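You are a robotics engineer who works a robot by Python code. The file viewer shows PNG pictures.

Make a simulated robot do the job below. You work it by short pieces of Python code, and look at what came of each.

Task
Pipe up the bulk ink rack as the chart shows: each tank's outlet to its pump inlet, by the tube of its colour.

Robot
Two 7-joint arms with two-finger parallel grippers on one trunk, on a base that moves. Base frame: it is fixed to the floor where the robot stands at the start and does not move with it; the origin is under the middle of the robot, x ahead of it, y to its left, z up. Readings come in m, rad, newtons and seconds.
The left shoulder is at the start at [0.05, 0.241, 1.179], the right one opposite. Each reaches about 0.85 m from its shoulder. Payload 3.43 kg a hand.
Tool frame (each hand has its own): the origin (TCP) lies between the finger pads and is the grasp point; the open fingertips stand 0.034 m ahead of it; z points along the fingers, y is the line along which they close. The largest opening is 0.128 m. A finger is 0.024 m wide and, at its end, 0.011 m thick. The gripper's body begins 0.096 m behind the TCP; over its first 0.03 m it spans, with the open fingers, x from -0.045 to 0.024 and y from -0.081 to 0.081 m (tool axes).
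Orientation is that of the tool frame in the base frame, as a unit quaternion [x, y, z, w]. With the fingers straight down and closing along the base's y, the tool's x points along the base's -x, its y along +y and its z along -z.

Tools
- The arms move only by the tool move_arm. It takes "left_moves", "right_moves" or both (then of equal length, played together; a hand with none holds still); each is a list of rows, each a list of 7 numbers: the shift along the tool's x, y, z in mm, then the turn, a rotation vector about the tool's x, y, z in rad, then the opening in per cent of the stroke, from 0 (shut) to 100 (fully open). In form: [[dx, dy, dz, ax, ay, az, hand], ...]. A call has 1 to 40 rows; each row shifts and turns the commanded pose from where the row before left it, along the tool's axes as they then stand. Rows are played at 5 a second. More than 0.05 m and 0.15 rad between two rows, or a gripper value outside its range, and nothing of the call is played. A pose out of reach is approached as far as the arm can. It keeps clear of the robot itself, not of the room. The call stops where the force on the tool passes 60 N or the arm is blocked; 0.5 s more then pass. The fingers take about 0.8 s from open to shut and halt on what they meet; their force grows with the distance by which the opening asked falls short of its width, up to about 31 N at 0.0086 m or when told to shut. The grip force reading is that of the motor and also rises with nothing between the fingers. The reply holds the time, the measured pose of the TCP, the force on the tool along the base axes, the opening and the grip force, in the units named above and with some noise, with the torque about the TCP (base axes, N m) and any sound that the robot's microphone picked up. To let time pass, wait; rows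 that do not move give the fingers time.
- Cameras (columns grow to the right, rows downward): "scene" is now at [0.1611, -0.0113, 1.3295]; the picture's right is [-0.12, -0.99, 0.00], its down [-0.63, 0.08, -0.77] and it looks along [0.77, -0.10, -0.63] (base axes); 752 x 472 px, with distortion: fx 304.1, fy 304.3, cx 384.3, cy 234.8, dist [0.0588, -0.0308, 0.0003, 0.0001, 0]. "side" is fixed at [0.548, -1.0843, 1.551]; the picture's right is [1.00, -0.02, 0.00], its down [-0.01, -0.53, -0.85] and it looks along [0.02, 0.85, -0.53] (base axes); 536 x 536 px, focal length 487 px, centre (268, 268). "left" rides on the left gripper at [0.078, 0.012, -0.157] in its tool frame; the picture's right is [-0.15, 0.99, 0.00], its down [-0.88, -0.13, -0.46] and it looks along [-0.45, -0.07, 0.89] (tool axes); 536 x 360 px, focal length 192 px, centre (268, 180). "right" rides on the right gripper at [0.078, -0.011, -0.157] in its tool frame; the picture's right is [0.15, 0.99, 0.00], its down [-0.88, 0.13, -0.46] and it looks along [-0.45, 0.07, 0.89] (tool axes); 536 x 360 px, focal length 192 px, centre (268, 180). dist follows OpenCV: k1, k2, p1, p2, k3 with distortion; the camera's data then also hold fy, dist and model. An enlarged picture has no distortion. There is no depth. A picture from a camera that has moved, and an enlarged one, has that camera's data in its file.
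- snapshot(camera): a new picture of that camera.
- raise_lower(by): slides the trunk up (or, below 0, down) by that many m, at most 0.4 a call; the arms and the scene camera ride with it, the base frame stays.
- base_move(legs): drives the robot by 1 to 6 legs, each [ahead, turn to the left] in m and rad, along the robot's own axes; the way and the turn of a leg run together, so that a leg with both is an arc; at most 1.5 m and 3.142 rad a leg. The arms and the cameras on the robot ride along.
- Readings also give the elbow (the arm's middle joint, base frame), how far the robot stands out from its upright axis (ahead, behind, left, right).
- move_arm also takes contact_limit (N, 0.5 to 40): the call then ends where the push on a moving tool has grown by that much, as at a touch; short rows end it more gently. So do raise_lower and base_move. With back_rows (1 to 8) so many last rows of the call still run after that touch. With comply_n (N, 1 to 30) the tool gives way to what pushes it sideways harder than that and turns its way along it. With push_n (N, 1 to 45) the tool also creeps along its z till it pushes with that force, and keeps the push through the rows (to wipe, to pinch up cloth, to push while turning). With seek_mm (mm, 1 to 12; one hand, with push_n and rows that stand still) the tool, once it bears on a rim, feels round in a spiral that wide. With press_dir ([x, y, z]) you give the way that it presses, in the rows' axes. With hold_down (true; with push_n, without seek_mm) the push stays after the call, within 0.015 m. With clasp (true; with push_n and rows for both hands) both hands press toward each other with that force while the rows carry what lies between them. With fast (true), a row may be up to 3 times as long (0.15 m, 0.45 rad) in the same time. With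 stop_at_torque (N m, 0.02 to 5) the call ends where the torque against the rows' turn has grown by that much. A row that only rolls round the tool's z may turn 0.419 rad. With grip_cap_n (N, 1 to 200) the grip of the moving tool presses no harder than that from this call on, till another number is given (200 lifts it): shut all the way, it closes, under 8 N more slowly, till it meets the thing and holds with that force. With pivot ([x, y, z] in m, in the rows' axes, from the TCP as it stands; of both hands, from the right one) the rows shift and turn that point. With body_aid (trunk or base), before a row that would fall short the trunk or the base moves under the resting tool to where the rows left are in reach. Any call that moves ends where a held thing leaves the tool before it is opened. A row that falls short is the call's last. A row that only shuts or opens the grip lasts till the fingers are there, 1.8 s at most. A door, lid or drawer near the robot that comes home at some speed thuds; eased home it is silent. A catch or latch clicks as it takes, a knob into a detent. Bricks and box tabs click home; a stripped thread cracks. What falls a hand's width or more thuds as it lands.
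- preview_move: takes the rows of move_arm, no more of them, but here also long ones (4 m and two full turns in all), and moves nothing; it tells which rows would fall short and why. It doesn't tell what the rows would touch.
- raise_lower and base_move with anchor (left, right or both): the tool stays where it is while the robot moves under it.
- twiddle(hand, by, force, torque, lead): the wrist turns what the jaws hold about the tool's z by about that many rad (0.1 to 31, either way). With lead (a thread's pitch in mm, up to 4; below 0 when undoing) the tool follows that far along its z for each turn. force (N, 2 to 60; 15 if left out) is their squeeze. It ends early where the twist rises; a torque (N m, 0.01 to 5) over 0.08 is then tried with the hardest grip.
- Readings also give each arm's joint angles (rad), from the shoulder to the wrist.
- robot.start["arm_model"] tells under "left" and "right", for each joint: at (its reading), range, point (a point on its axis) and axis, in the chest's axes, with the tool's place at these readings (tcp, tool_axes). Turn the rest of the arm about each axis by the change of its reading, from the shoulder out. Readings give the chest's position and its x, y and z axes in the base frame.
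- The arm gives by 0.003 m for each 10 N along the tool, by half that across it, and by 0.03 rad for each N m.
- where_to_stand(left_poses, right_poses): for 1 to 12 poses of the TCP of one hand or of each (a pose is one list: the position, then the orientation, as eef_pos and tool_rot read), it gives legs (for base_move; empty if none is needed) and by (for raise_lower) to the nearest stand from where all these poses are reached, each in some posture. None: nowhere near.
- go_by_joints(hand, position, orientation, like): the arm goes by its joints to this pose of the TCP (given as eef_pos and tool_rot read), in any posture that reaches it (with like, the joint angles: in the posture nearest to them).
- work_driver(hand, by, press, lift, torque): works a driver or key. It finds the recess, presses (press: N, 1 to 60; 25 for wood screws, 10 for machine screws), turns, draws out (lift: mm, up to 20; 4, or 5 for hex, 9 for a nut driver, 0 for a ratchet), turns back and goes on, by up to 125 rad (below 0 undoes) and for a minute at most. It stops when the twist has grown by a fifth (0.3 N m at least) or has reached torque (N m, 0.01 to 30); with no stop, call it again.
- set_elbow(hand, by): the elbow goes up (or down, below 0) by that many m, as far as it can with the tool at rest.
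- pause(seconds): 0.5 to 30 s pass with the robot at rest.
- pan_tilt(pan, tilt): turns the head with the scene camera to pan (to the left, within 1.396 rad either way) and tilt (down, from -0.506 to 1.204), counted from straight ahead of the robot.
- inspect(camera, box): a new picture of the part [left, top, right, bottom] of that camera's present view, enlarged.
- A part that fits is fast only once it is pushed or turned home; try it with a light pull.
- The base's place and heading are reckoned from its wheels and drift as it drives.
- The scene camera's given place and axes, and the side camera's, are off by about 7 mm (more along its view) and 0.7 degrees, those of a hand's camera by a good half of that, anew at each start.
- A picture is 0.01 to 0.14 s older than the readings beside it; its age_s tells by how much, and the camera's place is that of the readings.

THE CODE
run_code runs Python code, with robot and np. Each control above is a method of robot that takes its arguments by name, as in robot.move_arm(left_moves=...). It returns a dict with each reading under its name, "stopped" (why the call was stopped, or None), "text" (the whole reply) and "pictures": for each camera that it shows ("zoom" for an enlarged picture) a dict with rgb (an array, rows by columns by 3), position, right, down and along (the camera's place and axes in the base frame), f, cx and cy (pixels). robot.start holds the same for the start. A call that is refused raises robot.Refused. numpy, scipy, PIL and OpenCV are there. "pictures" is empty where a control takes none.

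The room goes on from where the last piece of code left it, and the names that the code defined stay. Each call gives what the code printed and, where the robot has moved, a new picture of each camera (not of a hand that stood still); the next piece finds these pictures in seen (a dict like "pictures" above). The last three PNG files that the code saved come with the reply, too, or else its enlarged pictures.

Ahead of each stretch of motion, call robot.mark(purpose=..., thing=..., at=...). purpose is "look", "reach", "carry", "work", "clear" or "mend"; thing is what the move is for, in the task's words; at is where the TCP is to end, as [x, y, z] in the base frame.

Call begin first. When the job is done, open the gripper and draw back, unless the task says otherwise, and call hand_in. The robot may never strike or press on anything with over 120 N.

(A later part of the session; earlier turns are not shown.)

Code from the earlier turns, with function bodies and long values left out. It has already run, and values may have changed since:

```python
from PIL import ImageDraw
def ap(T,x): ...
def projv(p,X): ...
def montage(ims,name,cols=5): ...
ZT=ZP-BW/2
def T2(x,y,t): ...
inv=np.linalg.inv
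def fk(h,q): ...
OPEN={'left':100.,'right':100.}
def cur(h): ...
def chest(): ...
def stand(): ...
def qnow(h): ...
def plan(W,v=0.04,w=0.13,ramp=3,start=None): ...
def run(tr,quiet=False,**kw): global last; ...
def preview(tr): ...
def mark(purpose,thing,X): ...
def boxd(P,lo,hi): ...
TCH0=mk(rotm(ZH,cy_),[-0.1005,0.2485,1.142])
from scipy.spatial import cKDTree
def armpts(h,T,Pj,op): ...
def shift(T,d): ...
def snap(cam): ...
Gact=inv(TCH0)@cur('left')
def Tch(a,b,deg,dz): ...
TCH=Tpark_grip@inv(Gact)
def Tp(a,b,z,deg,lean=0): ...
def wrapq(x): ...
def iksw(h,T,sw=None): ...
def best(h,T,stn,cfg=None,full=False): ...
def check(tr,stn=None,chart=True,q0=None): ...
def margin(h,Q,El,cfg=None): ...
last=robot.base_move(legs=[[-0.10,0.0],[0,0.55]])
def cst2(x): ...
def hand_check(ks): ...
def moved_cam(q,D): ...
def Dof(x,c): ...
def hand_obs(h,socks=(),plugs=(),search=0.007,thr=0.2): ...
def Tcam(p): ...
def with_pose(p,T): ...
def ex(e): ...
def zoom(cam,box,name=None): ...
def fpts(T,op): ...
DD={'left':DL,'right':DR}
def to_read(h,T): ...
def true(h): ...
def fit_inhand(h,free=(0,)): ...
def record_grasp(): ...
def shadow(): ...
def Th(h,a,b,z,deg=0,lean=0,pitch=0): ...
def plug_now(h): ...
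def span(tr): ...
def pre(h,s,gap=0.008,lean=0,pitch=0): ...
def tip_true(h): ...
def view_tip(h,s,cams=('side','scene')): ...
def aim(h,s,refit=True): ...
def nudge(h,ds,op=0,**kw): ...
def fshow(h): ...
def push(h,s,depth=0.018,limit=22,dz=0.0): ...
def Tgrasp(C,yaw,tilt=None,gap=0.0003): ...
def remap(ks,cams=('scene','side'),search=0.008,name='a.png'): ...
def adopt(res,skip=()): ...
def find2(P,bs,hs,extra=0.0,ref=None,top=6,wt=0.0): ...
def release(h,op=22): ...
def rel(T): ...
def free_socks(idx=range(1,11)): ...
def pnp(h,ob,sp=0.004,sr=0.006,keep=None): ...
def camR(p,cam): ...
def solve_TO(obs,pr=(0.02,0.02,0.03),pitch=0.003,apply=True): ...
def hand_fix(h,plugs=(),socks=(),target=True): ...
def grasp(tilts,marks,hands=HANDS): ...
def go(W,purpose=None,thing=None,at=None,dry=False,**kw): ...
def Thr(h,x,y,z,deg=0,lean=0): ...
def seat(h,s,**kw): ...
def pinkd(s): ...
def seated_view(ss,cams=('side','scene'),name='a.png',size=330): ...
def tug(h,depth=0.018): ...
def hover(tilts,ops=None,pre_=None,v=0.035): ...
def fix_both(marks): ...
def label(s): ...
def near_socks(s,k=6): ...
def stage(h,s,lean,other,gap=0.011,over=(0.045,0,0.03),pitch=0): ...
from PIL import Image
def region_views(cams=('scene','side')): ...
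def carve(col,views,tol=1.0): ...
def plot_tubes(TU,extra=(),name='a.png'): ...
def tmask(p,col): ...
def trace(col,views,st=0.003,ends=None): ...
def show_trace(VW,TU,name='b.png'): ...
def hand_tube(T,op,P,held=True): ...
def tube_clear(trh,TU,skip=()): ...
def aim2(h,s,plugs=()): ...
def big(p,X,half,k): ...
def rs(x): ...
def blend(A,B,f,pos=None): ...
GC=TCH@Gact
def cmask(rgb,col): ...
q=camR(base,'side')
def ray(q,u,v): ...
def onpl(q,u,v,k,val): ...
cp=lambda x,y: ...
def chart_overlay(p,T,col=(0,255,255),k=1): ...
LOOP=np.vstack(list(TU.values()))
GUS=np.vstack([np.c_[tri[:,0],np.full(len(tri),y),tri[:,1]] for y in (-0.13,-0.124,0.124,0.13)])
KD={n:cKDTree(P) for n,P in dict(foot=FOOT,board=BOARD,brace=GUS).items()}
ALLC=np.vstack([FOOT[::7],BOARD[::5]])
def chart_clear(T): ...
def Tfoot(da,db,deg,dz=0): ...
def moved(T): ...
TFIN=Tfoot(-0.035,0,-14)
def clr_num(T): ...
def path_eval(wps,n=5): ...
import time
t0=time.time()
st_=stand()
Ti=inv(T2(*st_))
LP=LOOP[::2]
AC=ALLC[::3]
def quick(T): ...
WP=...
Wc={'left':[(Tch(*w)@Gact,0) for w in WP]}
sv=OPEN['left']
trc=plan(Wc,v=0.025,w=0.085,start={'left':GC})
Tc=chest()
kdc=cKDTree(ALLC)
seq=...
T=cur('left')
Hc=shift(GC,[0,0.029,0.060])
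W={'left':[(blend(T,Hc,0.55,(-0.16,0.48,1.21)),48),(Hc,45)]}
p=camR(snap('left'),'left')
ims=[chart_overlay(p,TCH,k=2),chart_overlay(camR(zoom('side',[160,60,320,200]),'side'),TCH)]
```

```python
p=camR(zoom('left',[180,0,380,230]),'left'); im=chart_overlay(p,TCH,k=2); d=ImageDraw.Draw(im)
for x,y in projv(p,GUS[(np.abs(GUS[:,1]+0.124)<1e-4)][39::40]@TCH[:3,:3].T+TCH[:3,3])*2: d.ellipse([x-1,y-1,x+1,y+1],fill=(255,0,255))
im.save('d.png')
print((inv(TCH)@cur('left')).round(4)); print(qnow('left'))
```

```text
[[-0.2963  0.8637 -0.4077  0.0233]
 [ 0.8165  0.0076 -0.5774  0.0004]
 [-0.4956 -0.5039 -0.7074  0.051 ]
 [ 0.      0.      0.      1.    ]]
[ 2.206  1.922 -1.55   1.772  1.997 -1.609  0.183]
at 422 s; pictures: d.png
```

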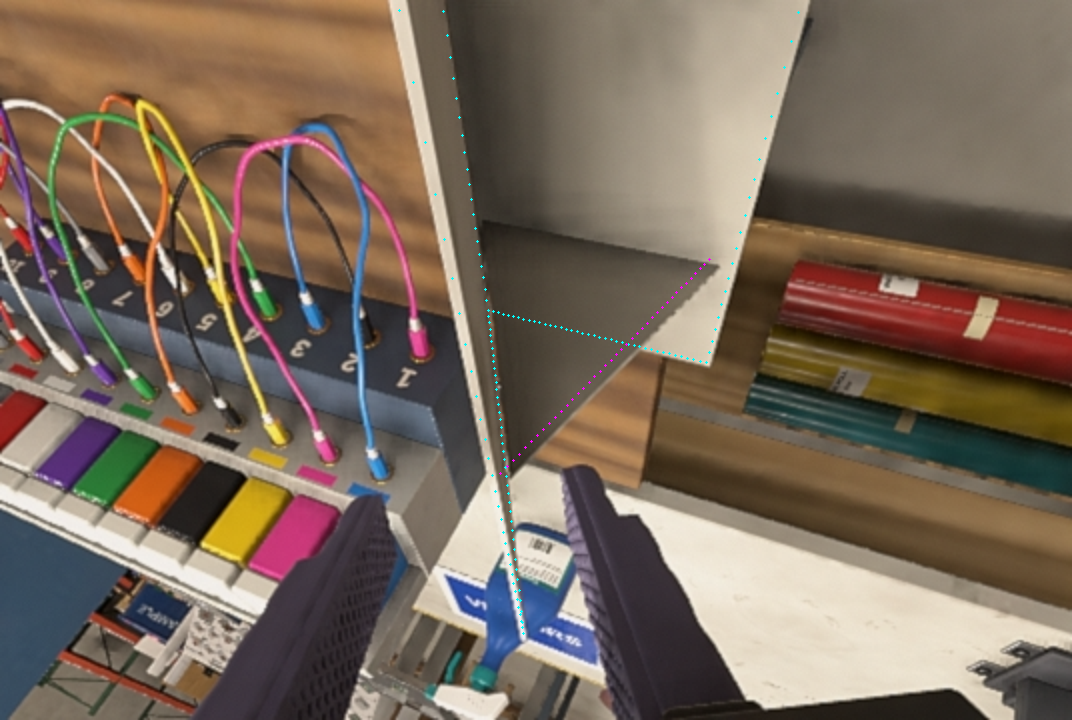

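```python
G1=shift(GC,-0.001*GC[:3,1])
tr=plan({'left':[(shift(G1,[0,0.012,0.022]),32),(G1,22)]},v=0.016,ramp=2)
run(tr,quiet=True)
T=cur('left'); print((inv(TCH)@T).round(4),last['left_ft_force'])
p=camR(zoom('left',[180,0,380,230]),'left'); chart_overlay(p,TCH,k=2).save('d.png')
```

```text
[[-0.2884  0.8651 -0.4104 -0.0041]
 [ 0.8189  0.0007 -0.5739  0.0004]
 [-0.4962 -0.5016 -0.7087 -0.0058]
 [ 0.      0.      0.      1.    ]] [-0.6, -0.5, 0.5]
at 423 s; pictures: scene, left, side, d.png
```

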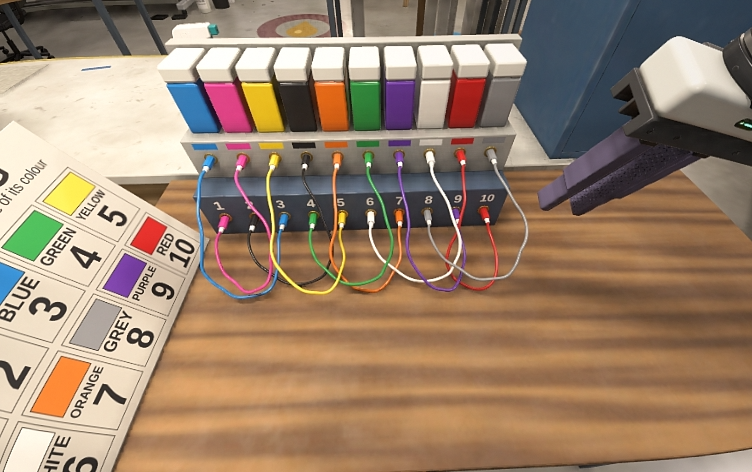

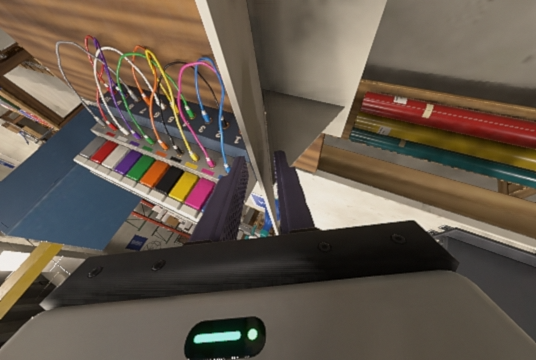

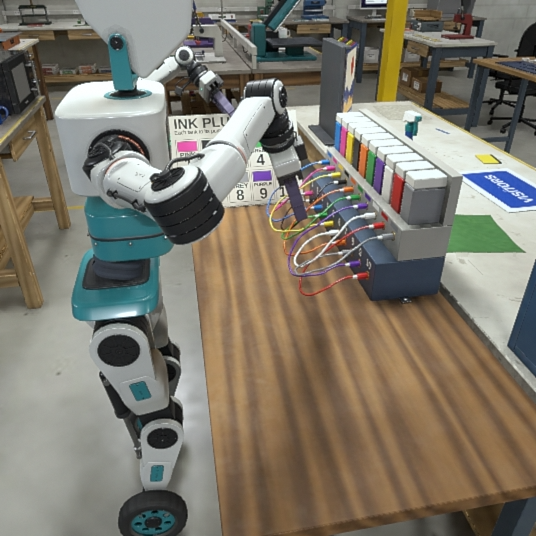

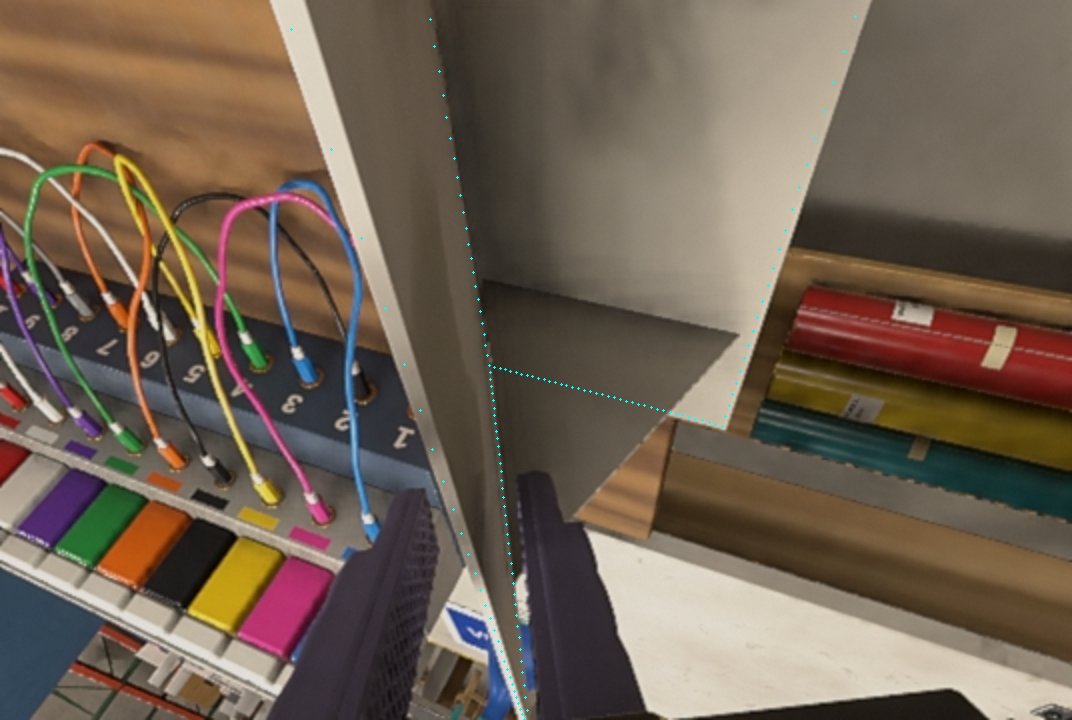

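```python
T=cur('left'); run({'left':[(T,22),(T,0)]},quiet=True)
print('opening',last['left_opening'],'grip',last['left_finger_force'],'F',last['left_ft_force'],last['left_ft_torque'] if 'left_ft_torque' in last else '')
assert 0.001<last['left_opening']<0.008 and np.linalg.norm(last['left_ft_force'])<8
G2=inv(TCH)@cur('left'); print(G2.round(4))
WP=[(-0.229,0.54,89,0.02),(-0.245,0.567,79,0.026),(-0.277,0.562,62,0.026),(-0.297,0.52,45,0.026),(-0.303,0.47,29,0.026),(-0.275,0.39,16,0.024),(-0.246,0.312,4,0.02),(-0.222,0.268,-3,0.012)]
trc=plan({'left':[(Tch(*w)@G2,0) for w in WP]},v=0.02,w=0.07)
cl=np.array([clr_num(T@inv(G2)) for T,o in trc['left']]); print(len(cl),cl.min(0),cl.argmin(0))
assert 'every row' in preview(trc)['text'] and cl[:,0].min()>8
mark('carry','chart, back to its place',(TFIN@G2)[:3,3])
run(trc)
TCH=cur('left')@inv(G2); print(TCH.round(4))
p=camR(zoom('left',[180,0,380,230]),'left')
montage([chart_overlay(camR(zoom('side',[180,95,340,260]),'side'),TCH),chart_overlay(p,TCH)],'d.png',2)
```

```text
opening 0.0026 grip 30.9 F [-0.1, -0.1, -0.1] [0.04, -0.05, -0.04]
[[-0.2866  0.8654 -0.4111 -0.004 ]
 [ 0.8192 -0.0011 -0.5736  0.0002]
 [-0.4968 -0.5011 -0.7086 -0.0061]
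 [ 0.      0.      0.      1.    ]]
31 [14 24 16] [18 25  0]
preview 30 rows: every row is in reach
t 430.8 stopped: None stand [-0.5756  0.0473 -0.2974] chest z 1.2316
  left [-0.2233  0.267   1.1479] F [-0.2787  0.1494 -2.2   ] M [-0.0254 -0.1478 -0.01  ] open 0.0026 grip 31.0 q [ 1.95  1.1  -1.8   1.73  2.54 -1.66 -0.76] elbow [-0.374  0.555  1.284]
  right [-0.1828 -0.1769  1.1393] F [0.6452 0.8023 0.    ] M [-0.0166 -0.0377 -0.02  ] open 0.0318 grip 0.1 q [ 1.97  1.21 -1.53  2.25 -1.36  1.44 -2.03] elbow [-0.408 -0.479  1.282]
[[ 0.9989  0.0462 -0.0017 -0.2194]
 [-0.0462  0.9989 -0.0012  0.2666]
 [ 0.0016  0.0013  1.      1.154 ]
 [ 0.      0.      0.      1.    ]]
at 431 s; pictures: scene, left, side, d.png
```

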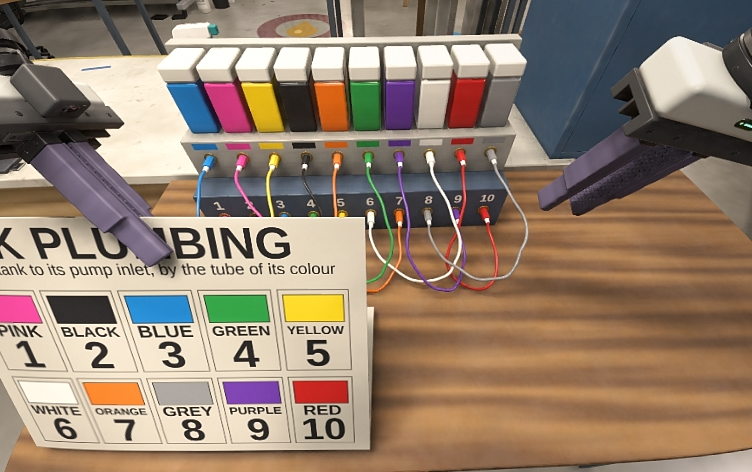

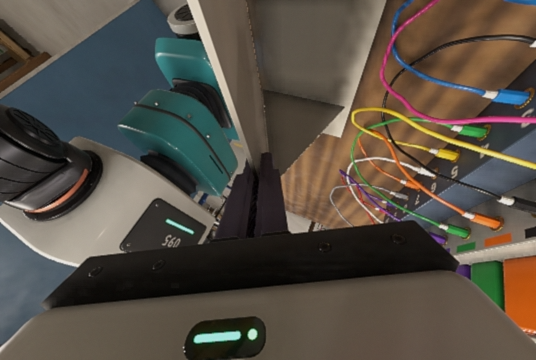

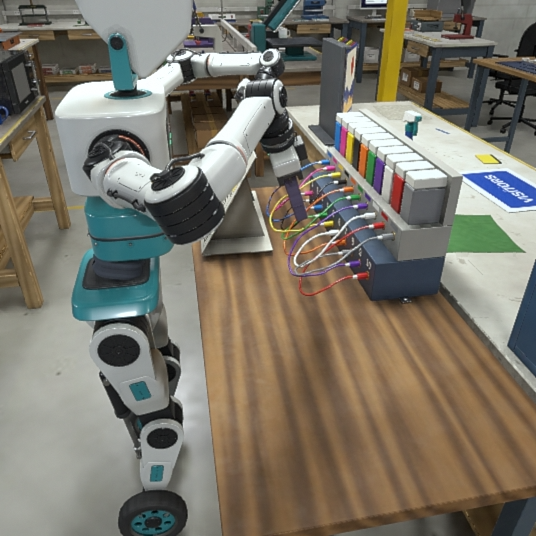

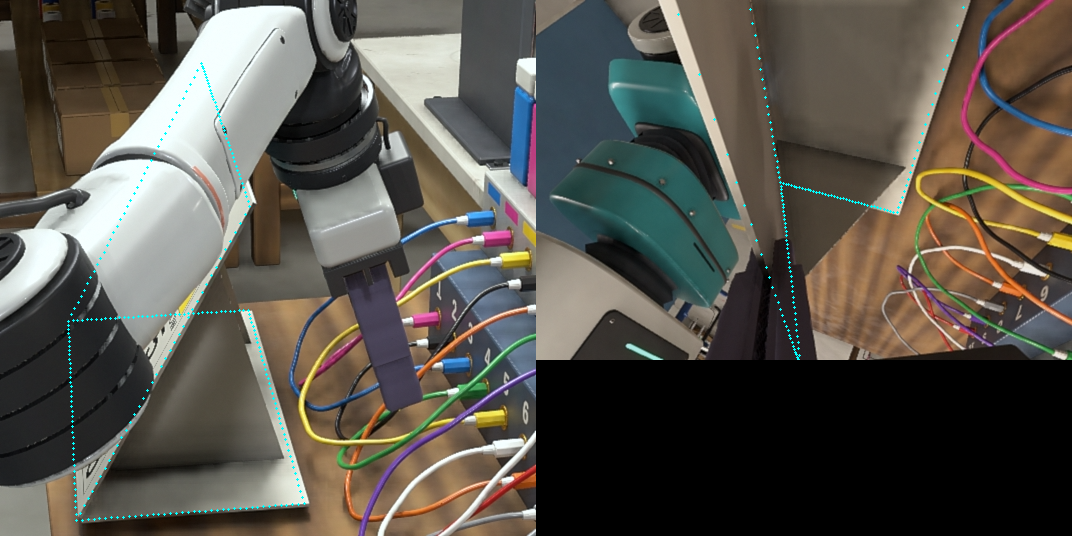

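```python
TFIN=Tfoot(-0.036,0,-14.5,-0.0007); print(moved(TFIN))
A=Tch(-0.205,0.262,-4.5,0.002); B=shift(TFIN,[0,0,0.002])
trc=plan({'left':[(A@G2,0),(blend(A,B,0.5)@G2,0),(B@G2,0)]},v=0.010,w=0.03)
print([clr_num(T@inv(G2)) for T,o in trc['left']]); assert 'every row' in preview(trc)['text']
run(trc)
TCH=cur('left')@inv(G2); print(TCH.round(4))
p=camR(zoom('left',[180,0,380,230]),'left')
montage([chart_overlay(camR(zoom('side',[200,110,360,270]),'side'),TCH),chart_overlay(p,TCH)],'d.png',2)
```

```text
[39, 36, 36, 40, 44]
[(23, 42, 177), (21, 43, 174), (17, 45, 169), (12, 49, 159), (7, 53, 148), (2, 58, 137), (2, 62, 125), (2, 66, 113), (2, 70, 100), (3, 75, 88), (1, 79, 76), (-1, 82, 68), (-1, 84, 64)]
preview 12 rows: every row is in reach
t 433.7 stopped: None stand [-0.5756  0.0473 -0.2974] chest z 1.2309
  left [-0.143   0.239   1.1355] F [ 0.4758 -0.1832 -2.5   ] M [ 0.016  -0.0839 -0.03  ] open 0.0026 grip 31.1 q [ 1.84  0.72 -1.79  1.26  2.53 -1.83 -1.02] elbow [-0.288  0.475  1.291]
  right [-0.1829 -0.1769  1.1394] F [ 0.1324  0.1802 -0.2   ] M [-0.0214 -0.0065  0.01  ] open 0.0318 grip 0.1 q [ 1.97  1.21 -1.53  2.24 -1.36  1.44 -2.03] elbow [-0.408 -0.479  1.282]
[[ 0.9687  0.2482 -0.0026 -0.1392]
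 [-0.2482  0.9687 -0.002   0.2378]
 [ 0.002   0.0026  1.      1.1416]
 [ 0.      0.      0.      1.    ]]
at 434 s; pictures: scene, left, side, d.png
```

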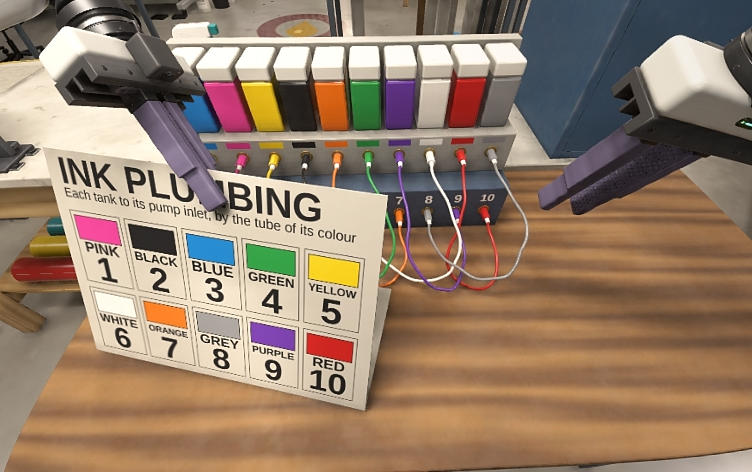

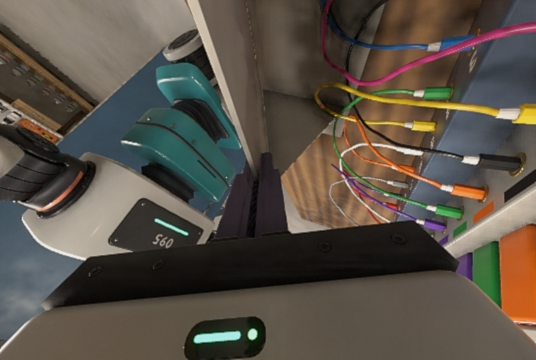

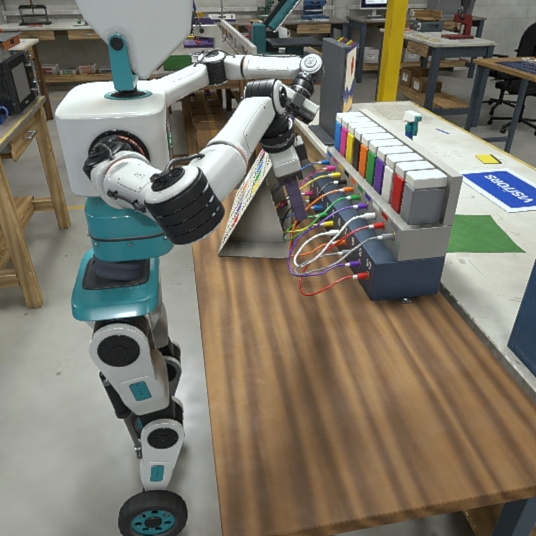

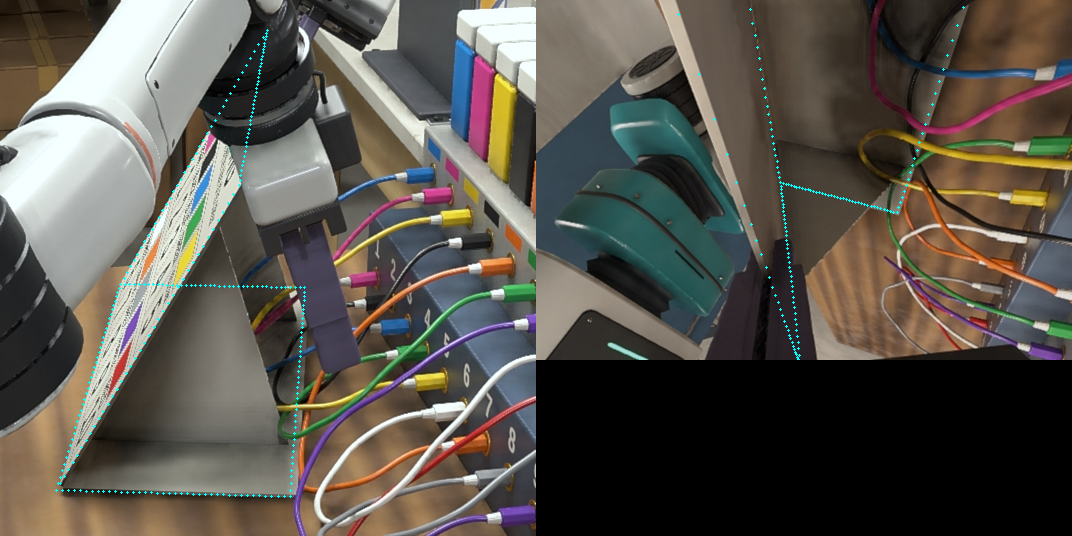

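```python
nudge('left',[[0,0,-0.001],[0,0,-0.002],[0,0,-0.003],[0,0,-0.003]],contact_limit=2.5)
print(last['stopped'],last['left_ft_force'],cur('left')[:3,3].round(4))
TCH=cur('left')@inv(G2); print(TCH.round(4),moved(TCH))
T=cur('left'); Rc=TCH[:3,:3]
P1=shift(T,Rc@[0.014,0.0,0.04]); P2=shift(T,Rc@[0.006,0.005,0.075]); P3=blend(P2,Tp(-0.2,0.30,1.2,0,-12),0.5,(-0.185,0.285,1.245))
sv=OPEN['left']; OPEN['left']=45
tr=plan({'left':[(P1,50),(P2,50),(P3,60)]},v=0.025); OPEN['left']=sv
check(tr); preview(tr)
kd=KD['board']
print([round(1e3*kd.query((armpts('left',T_,np.zeros((8,3)),o)[0][16:]-TCH[:3,3])@Rc)[0].min()) for T_,o in tr['left']])
```

```text
stopped in row 3 (left hand): the force on the tool changed by as much as was asked; the commanded pose now lies on the row's line, as far along as the tool got [0.5, -0.4, -3.4] [-0.1434  0.2394  1.1359]
[[ 0.9693  0.2457 -0.0019 -0.1396]
 [-0.2457  0.9693 -0.0028  0.2383]
 [ 0.0012  0.0032  1.      1.142 ]
 [ 0.      0.      0.      1.    ]] [41, 37, 37, 40, 43]
left 13 rows; margin 0.08 at 5, end 0.39; jump 0.16 q [ 2.4   1.1  -1.94  1.71  2.47 -1.6  -0.08] sw 90 {'chart': (0.027, 3, 178)}
preview 13 rows: every row is in reach
[28, 29, 29, 26, 32, 43, 47, 51, 54, 57, 61, 65, 69, 70]
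at 435 s; pictures: scene, side
```

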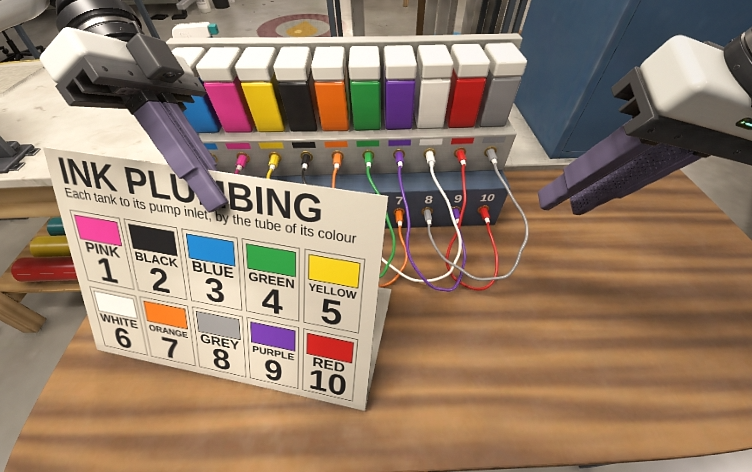

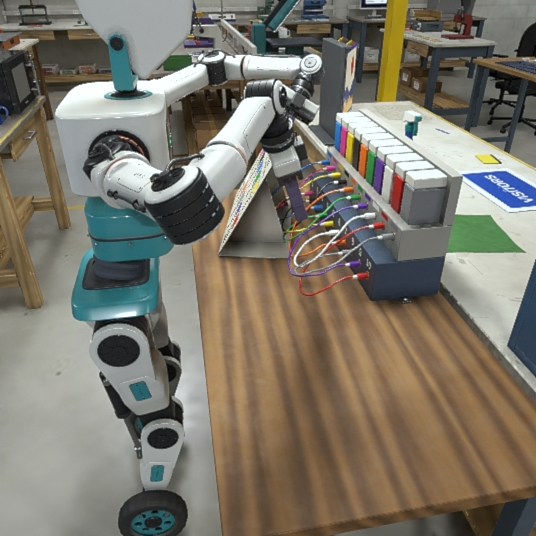

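```python
T=shift(cur('left'),[0,0,-0.001]); Tv=Tp(-0.2,0.30,1.2,0,-12)
P1=shift(T,Rc@[0.012,-0.004,0.04]); P2=blend(T,Tv,0.12,shift(T,Rc@[0.002,0.0,0.075])[:3,3]); P3=blend(T,Tv,0.55,(-0.19,0.285,1.245))
mark('clear','chart',P3[:3,3])
run({'left':[(cur('left'),0),(T,0),(T,45)]},quiet=True); print(last['left_opening'],last['left_ft_force'])
go({'left':[(P1,50),(P2,50),(P3,60)]},v=0.025)
TCH=shift(TCH,[0,0,1.1413-TCH[2,3]])
s1=camR(zoom('scene',[20,110,420,440]),'scene'); s2=camR(zoom('side',[200,110,360,270]),'side')
def both(p):
    q=dict(p); q['rgb']=np.array(chart_overlay(p,TCH)); return chart_overlay(q,TCH0,(255,0,0))
montage([both(s1),both(s2)],'d.png',2)
```

```text
0.0573 [0.0, 0.7, 0.1]
left 12 rows; margin 0.14 at 3, end 0.36; jump 0.16 q [ 2.6   1.09 -2.16  1.77  2.5  -1.52 -0.04] sw 95 {'chart': (0.024, 3, 178)}
preview 12 rows: every row is in reach
t 439.2 stopped: None stand [-0.5756  0.0473 -0.2974] chest z 1.2319
  left [-0.1888  0.2828  1.2449] F [-0.6621 -0.9009 -0.5   ] M [-0.0051 -0.0296  0.    ] open 0.0793 grip 0.1 q [ 2.36  1.14 -1.85  1.77  2.4  -1.59  0.05] elbow [-0.417  0.562  1.333]
  right [-0.183  -0.177   1.1393] F [ 0.5913 -0.1016 -0.5   ] M [-0.0146  0.033   0.01  ] open 0.0318 grip 0.1 q [ 1.97  1.21 -1.53  2.25 -1.36  1.44 -2.03] elbow [-0.409 -0.478  1.283]
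at 439 s; pictures: scene, left, side, d.png
```

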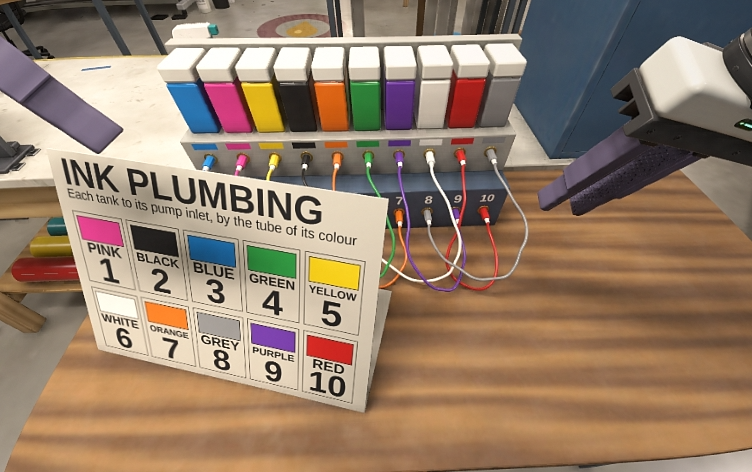

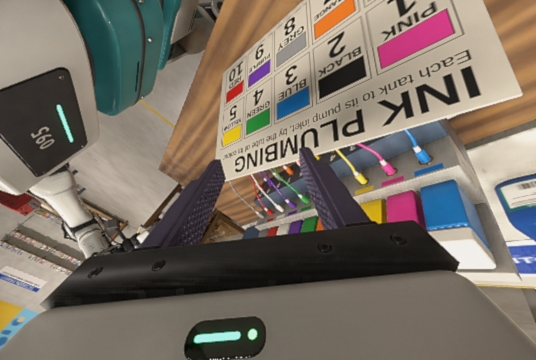

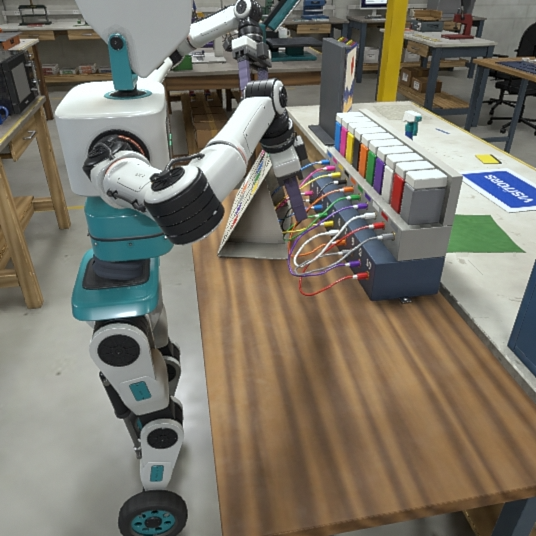

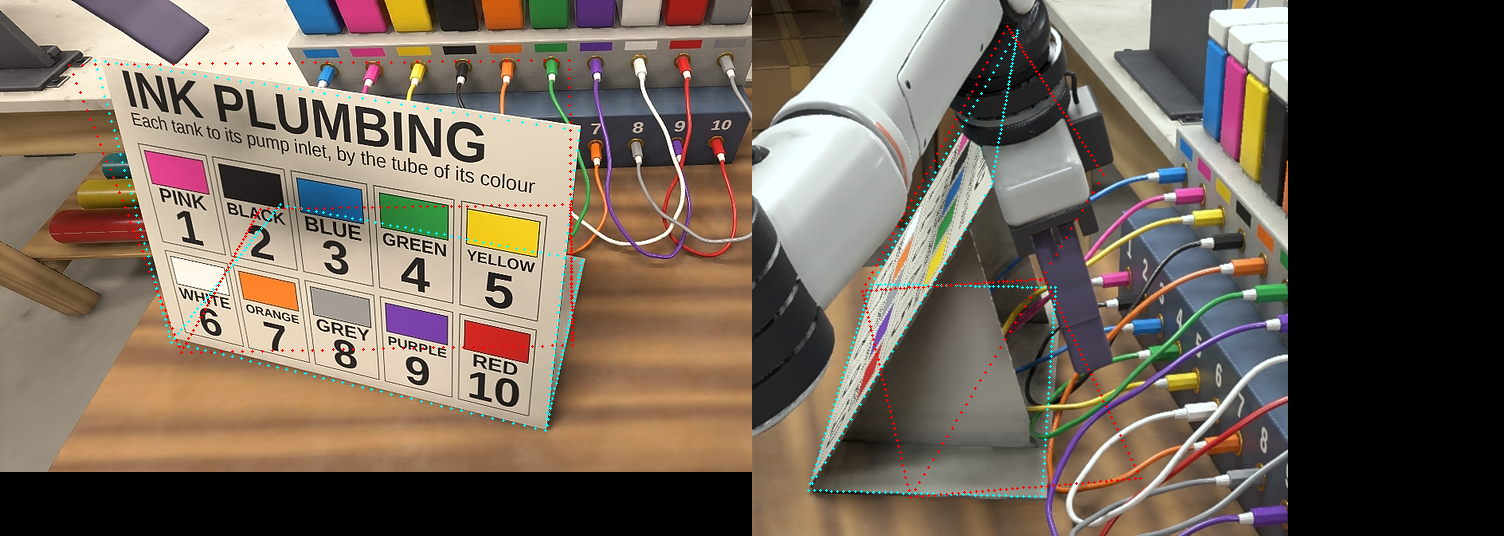

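```python
s2=camR(zoom('side',[210,225,300,275]),'side'); Image.fromarray(s2['rgb']).save('e.png')
print('expected px',projv(s2,np.array([ap(TCH,[-0.15,-0.21,-0.26]),ap(TCH,[0.04,-0.21,-0.26])])).round(0))
seated_view([('in',i) for i in range(1,11)],cams=('side','right'),name='b.png',size=260)
seated_view([('out',i) for i in range(1,11)],cams=('side',),name='a.png',size=260)
```

```text
expected px [[ 40. 306.]
 [456. 318.]]
at 439 s; pictures: e.png, b.png, a.png
```

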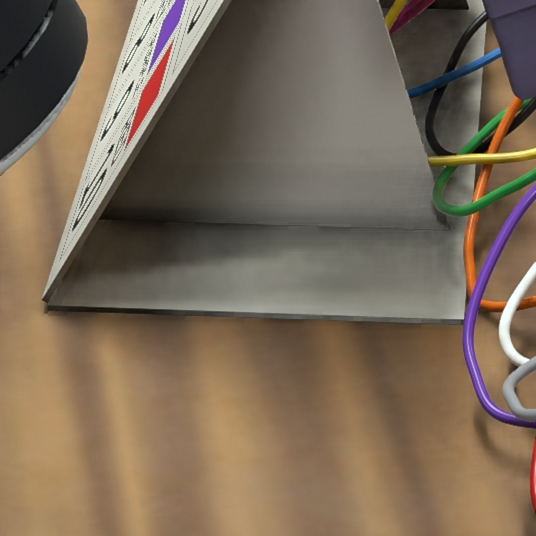

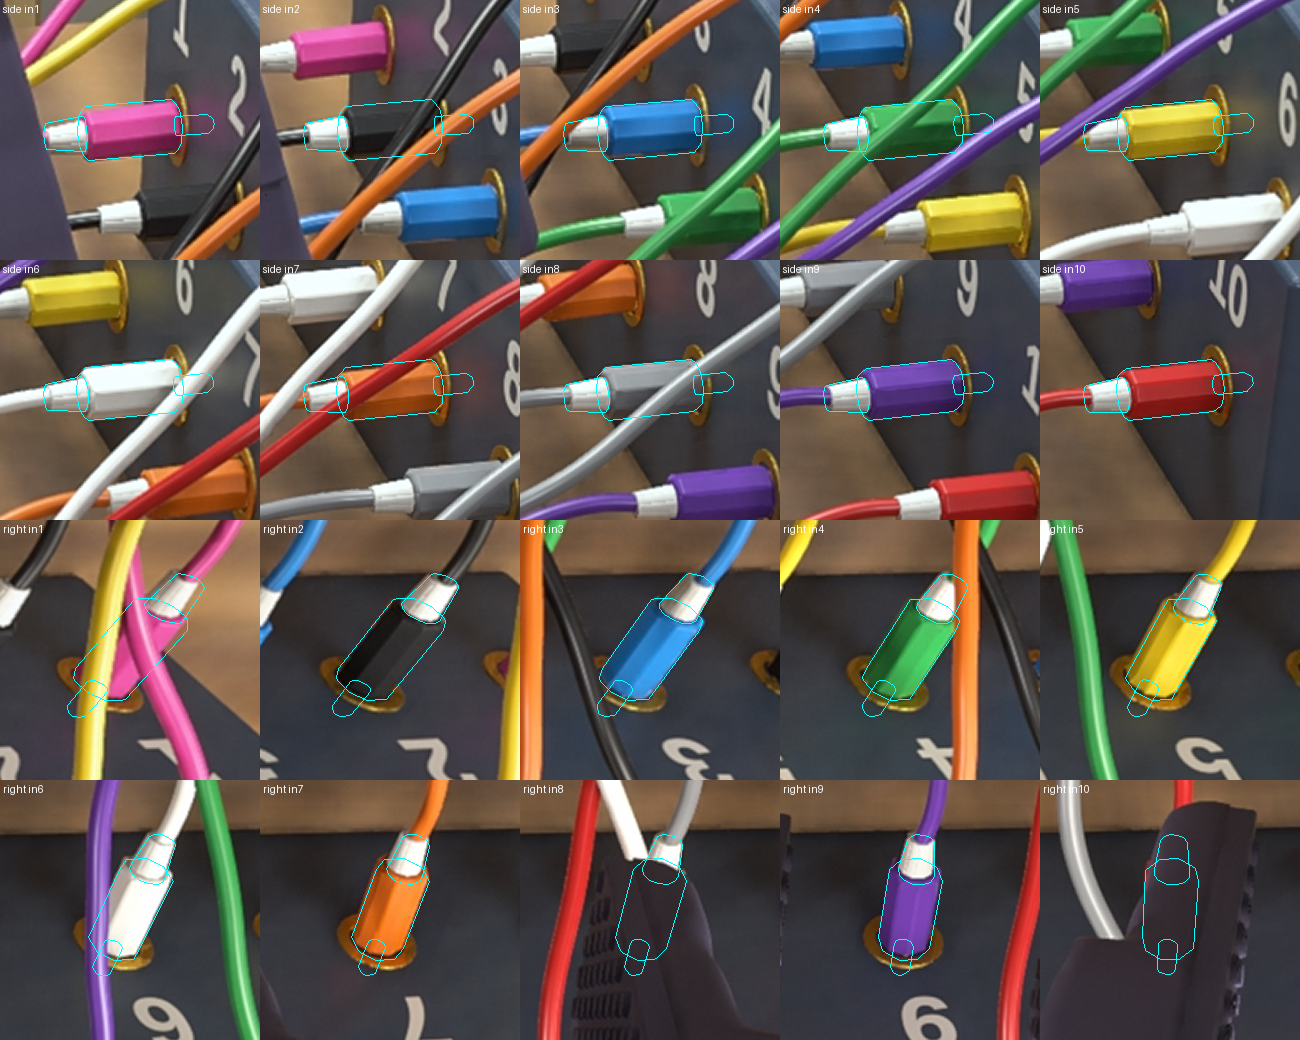

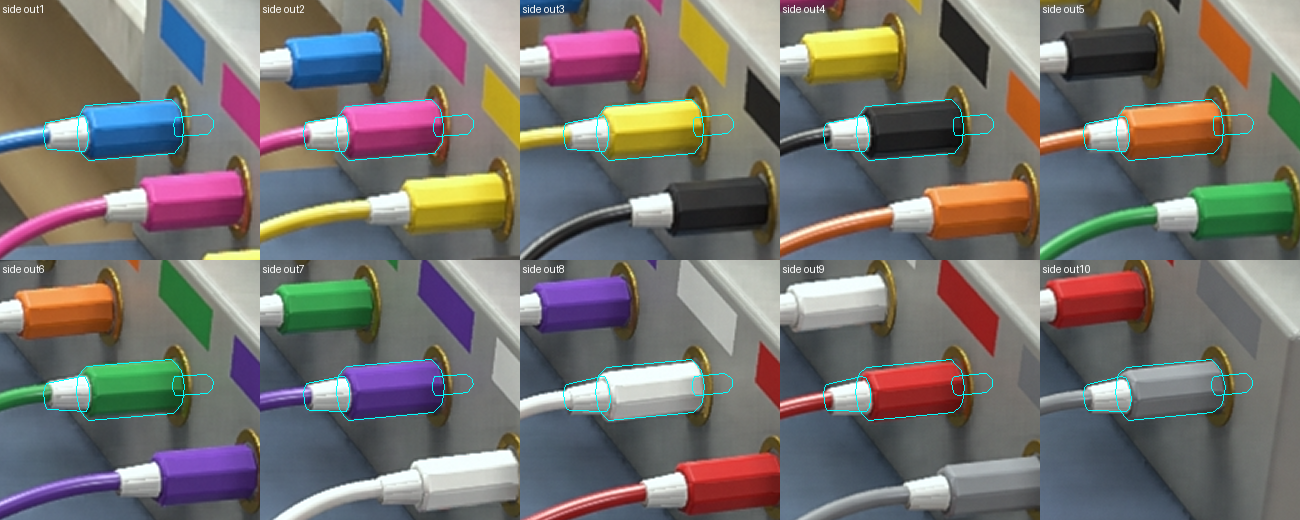

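```python
def pose_from(Fr,Re):
    u=(Re-Fr)[:2]; Ln=np.linalg.norm(u); u/=Ln; n=np.array([-u[1],u[0]]); return Fr[:2]+0.21*n,Re[:2]+0.21*n,np.degrees(np.arctan2(u[1],u[0])),Ln
f1,r1,y1,L1=pose_from(onpl(s2,45,306,2,ZT+0.003),onpl(s2,464,320,2,ZT+0.003))
f0,r0,y0,L0=pose_from(onpl(q,*cp(155,768),2,ZT+0.003),onpl(q,*cp(502,742),2,ZT+0.003))
print('foot length',round(L0,3),round(L1,3),'turn deg',round(y1-y0,1))
for t in (0,0.4,0.5,0.8,1): print(t,'shift mm',round(1e3*np.linalg.norm((f1-f0)*(1-t)+(r1-r0)*t)))
```

```text
foot length 0.191 0.191 turn deg -12.2
0 shift mm 36
0.4 shift mm 33
0.5 shift mm 33
0.8 shift mm 37
1 shift mm 41
at 439 s; pictures: none, as the robot has not moved
```

Request:
hand_in()

```text
Handed in.
```

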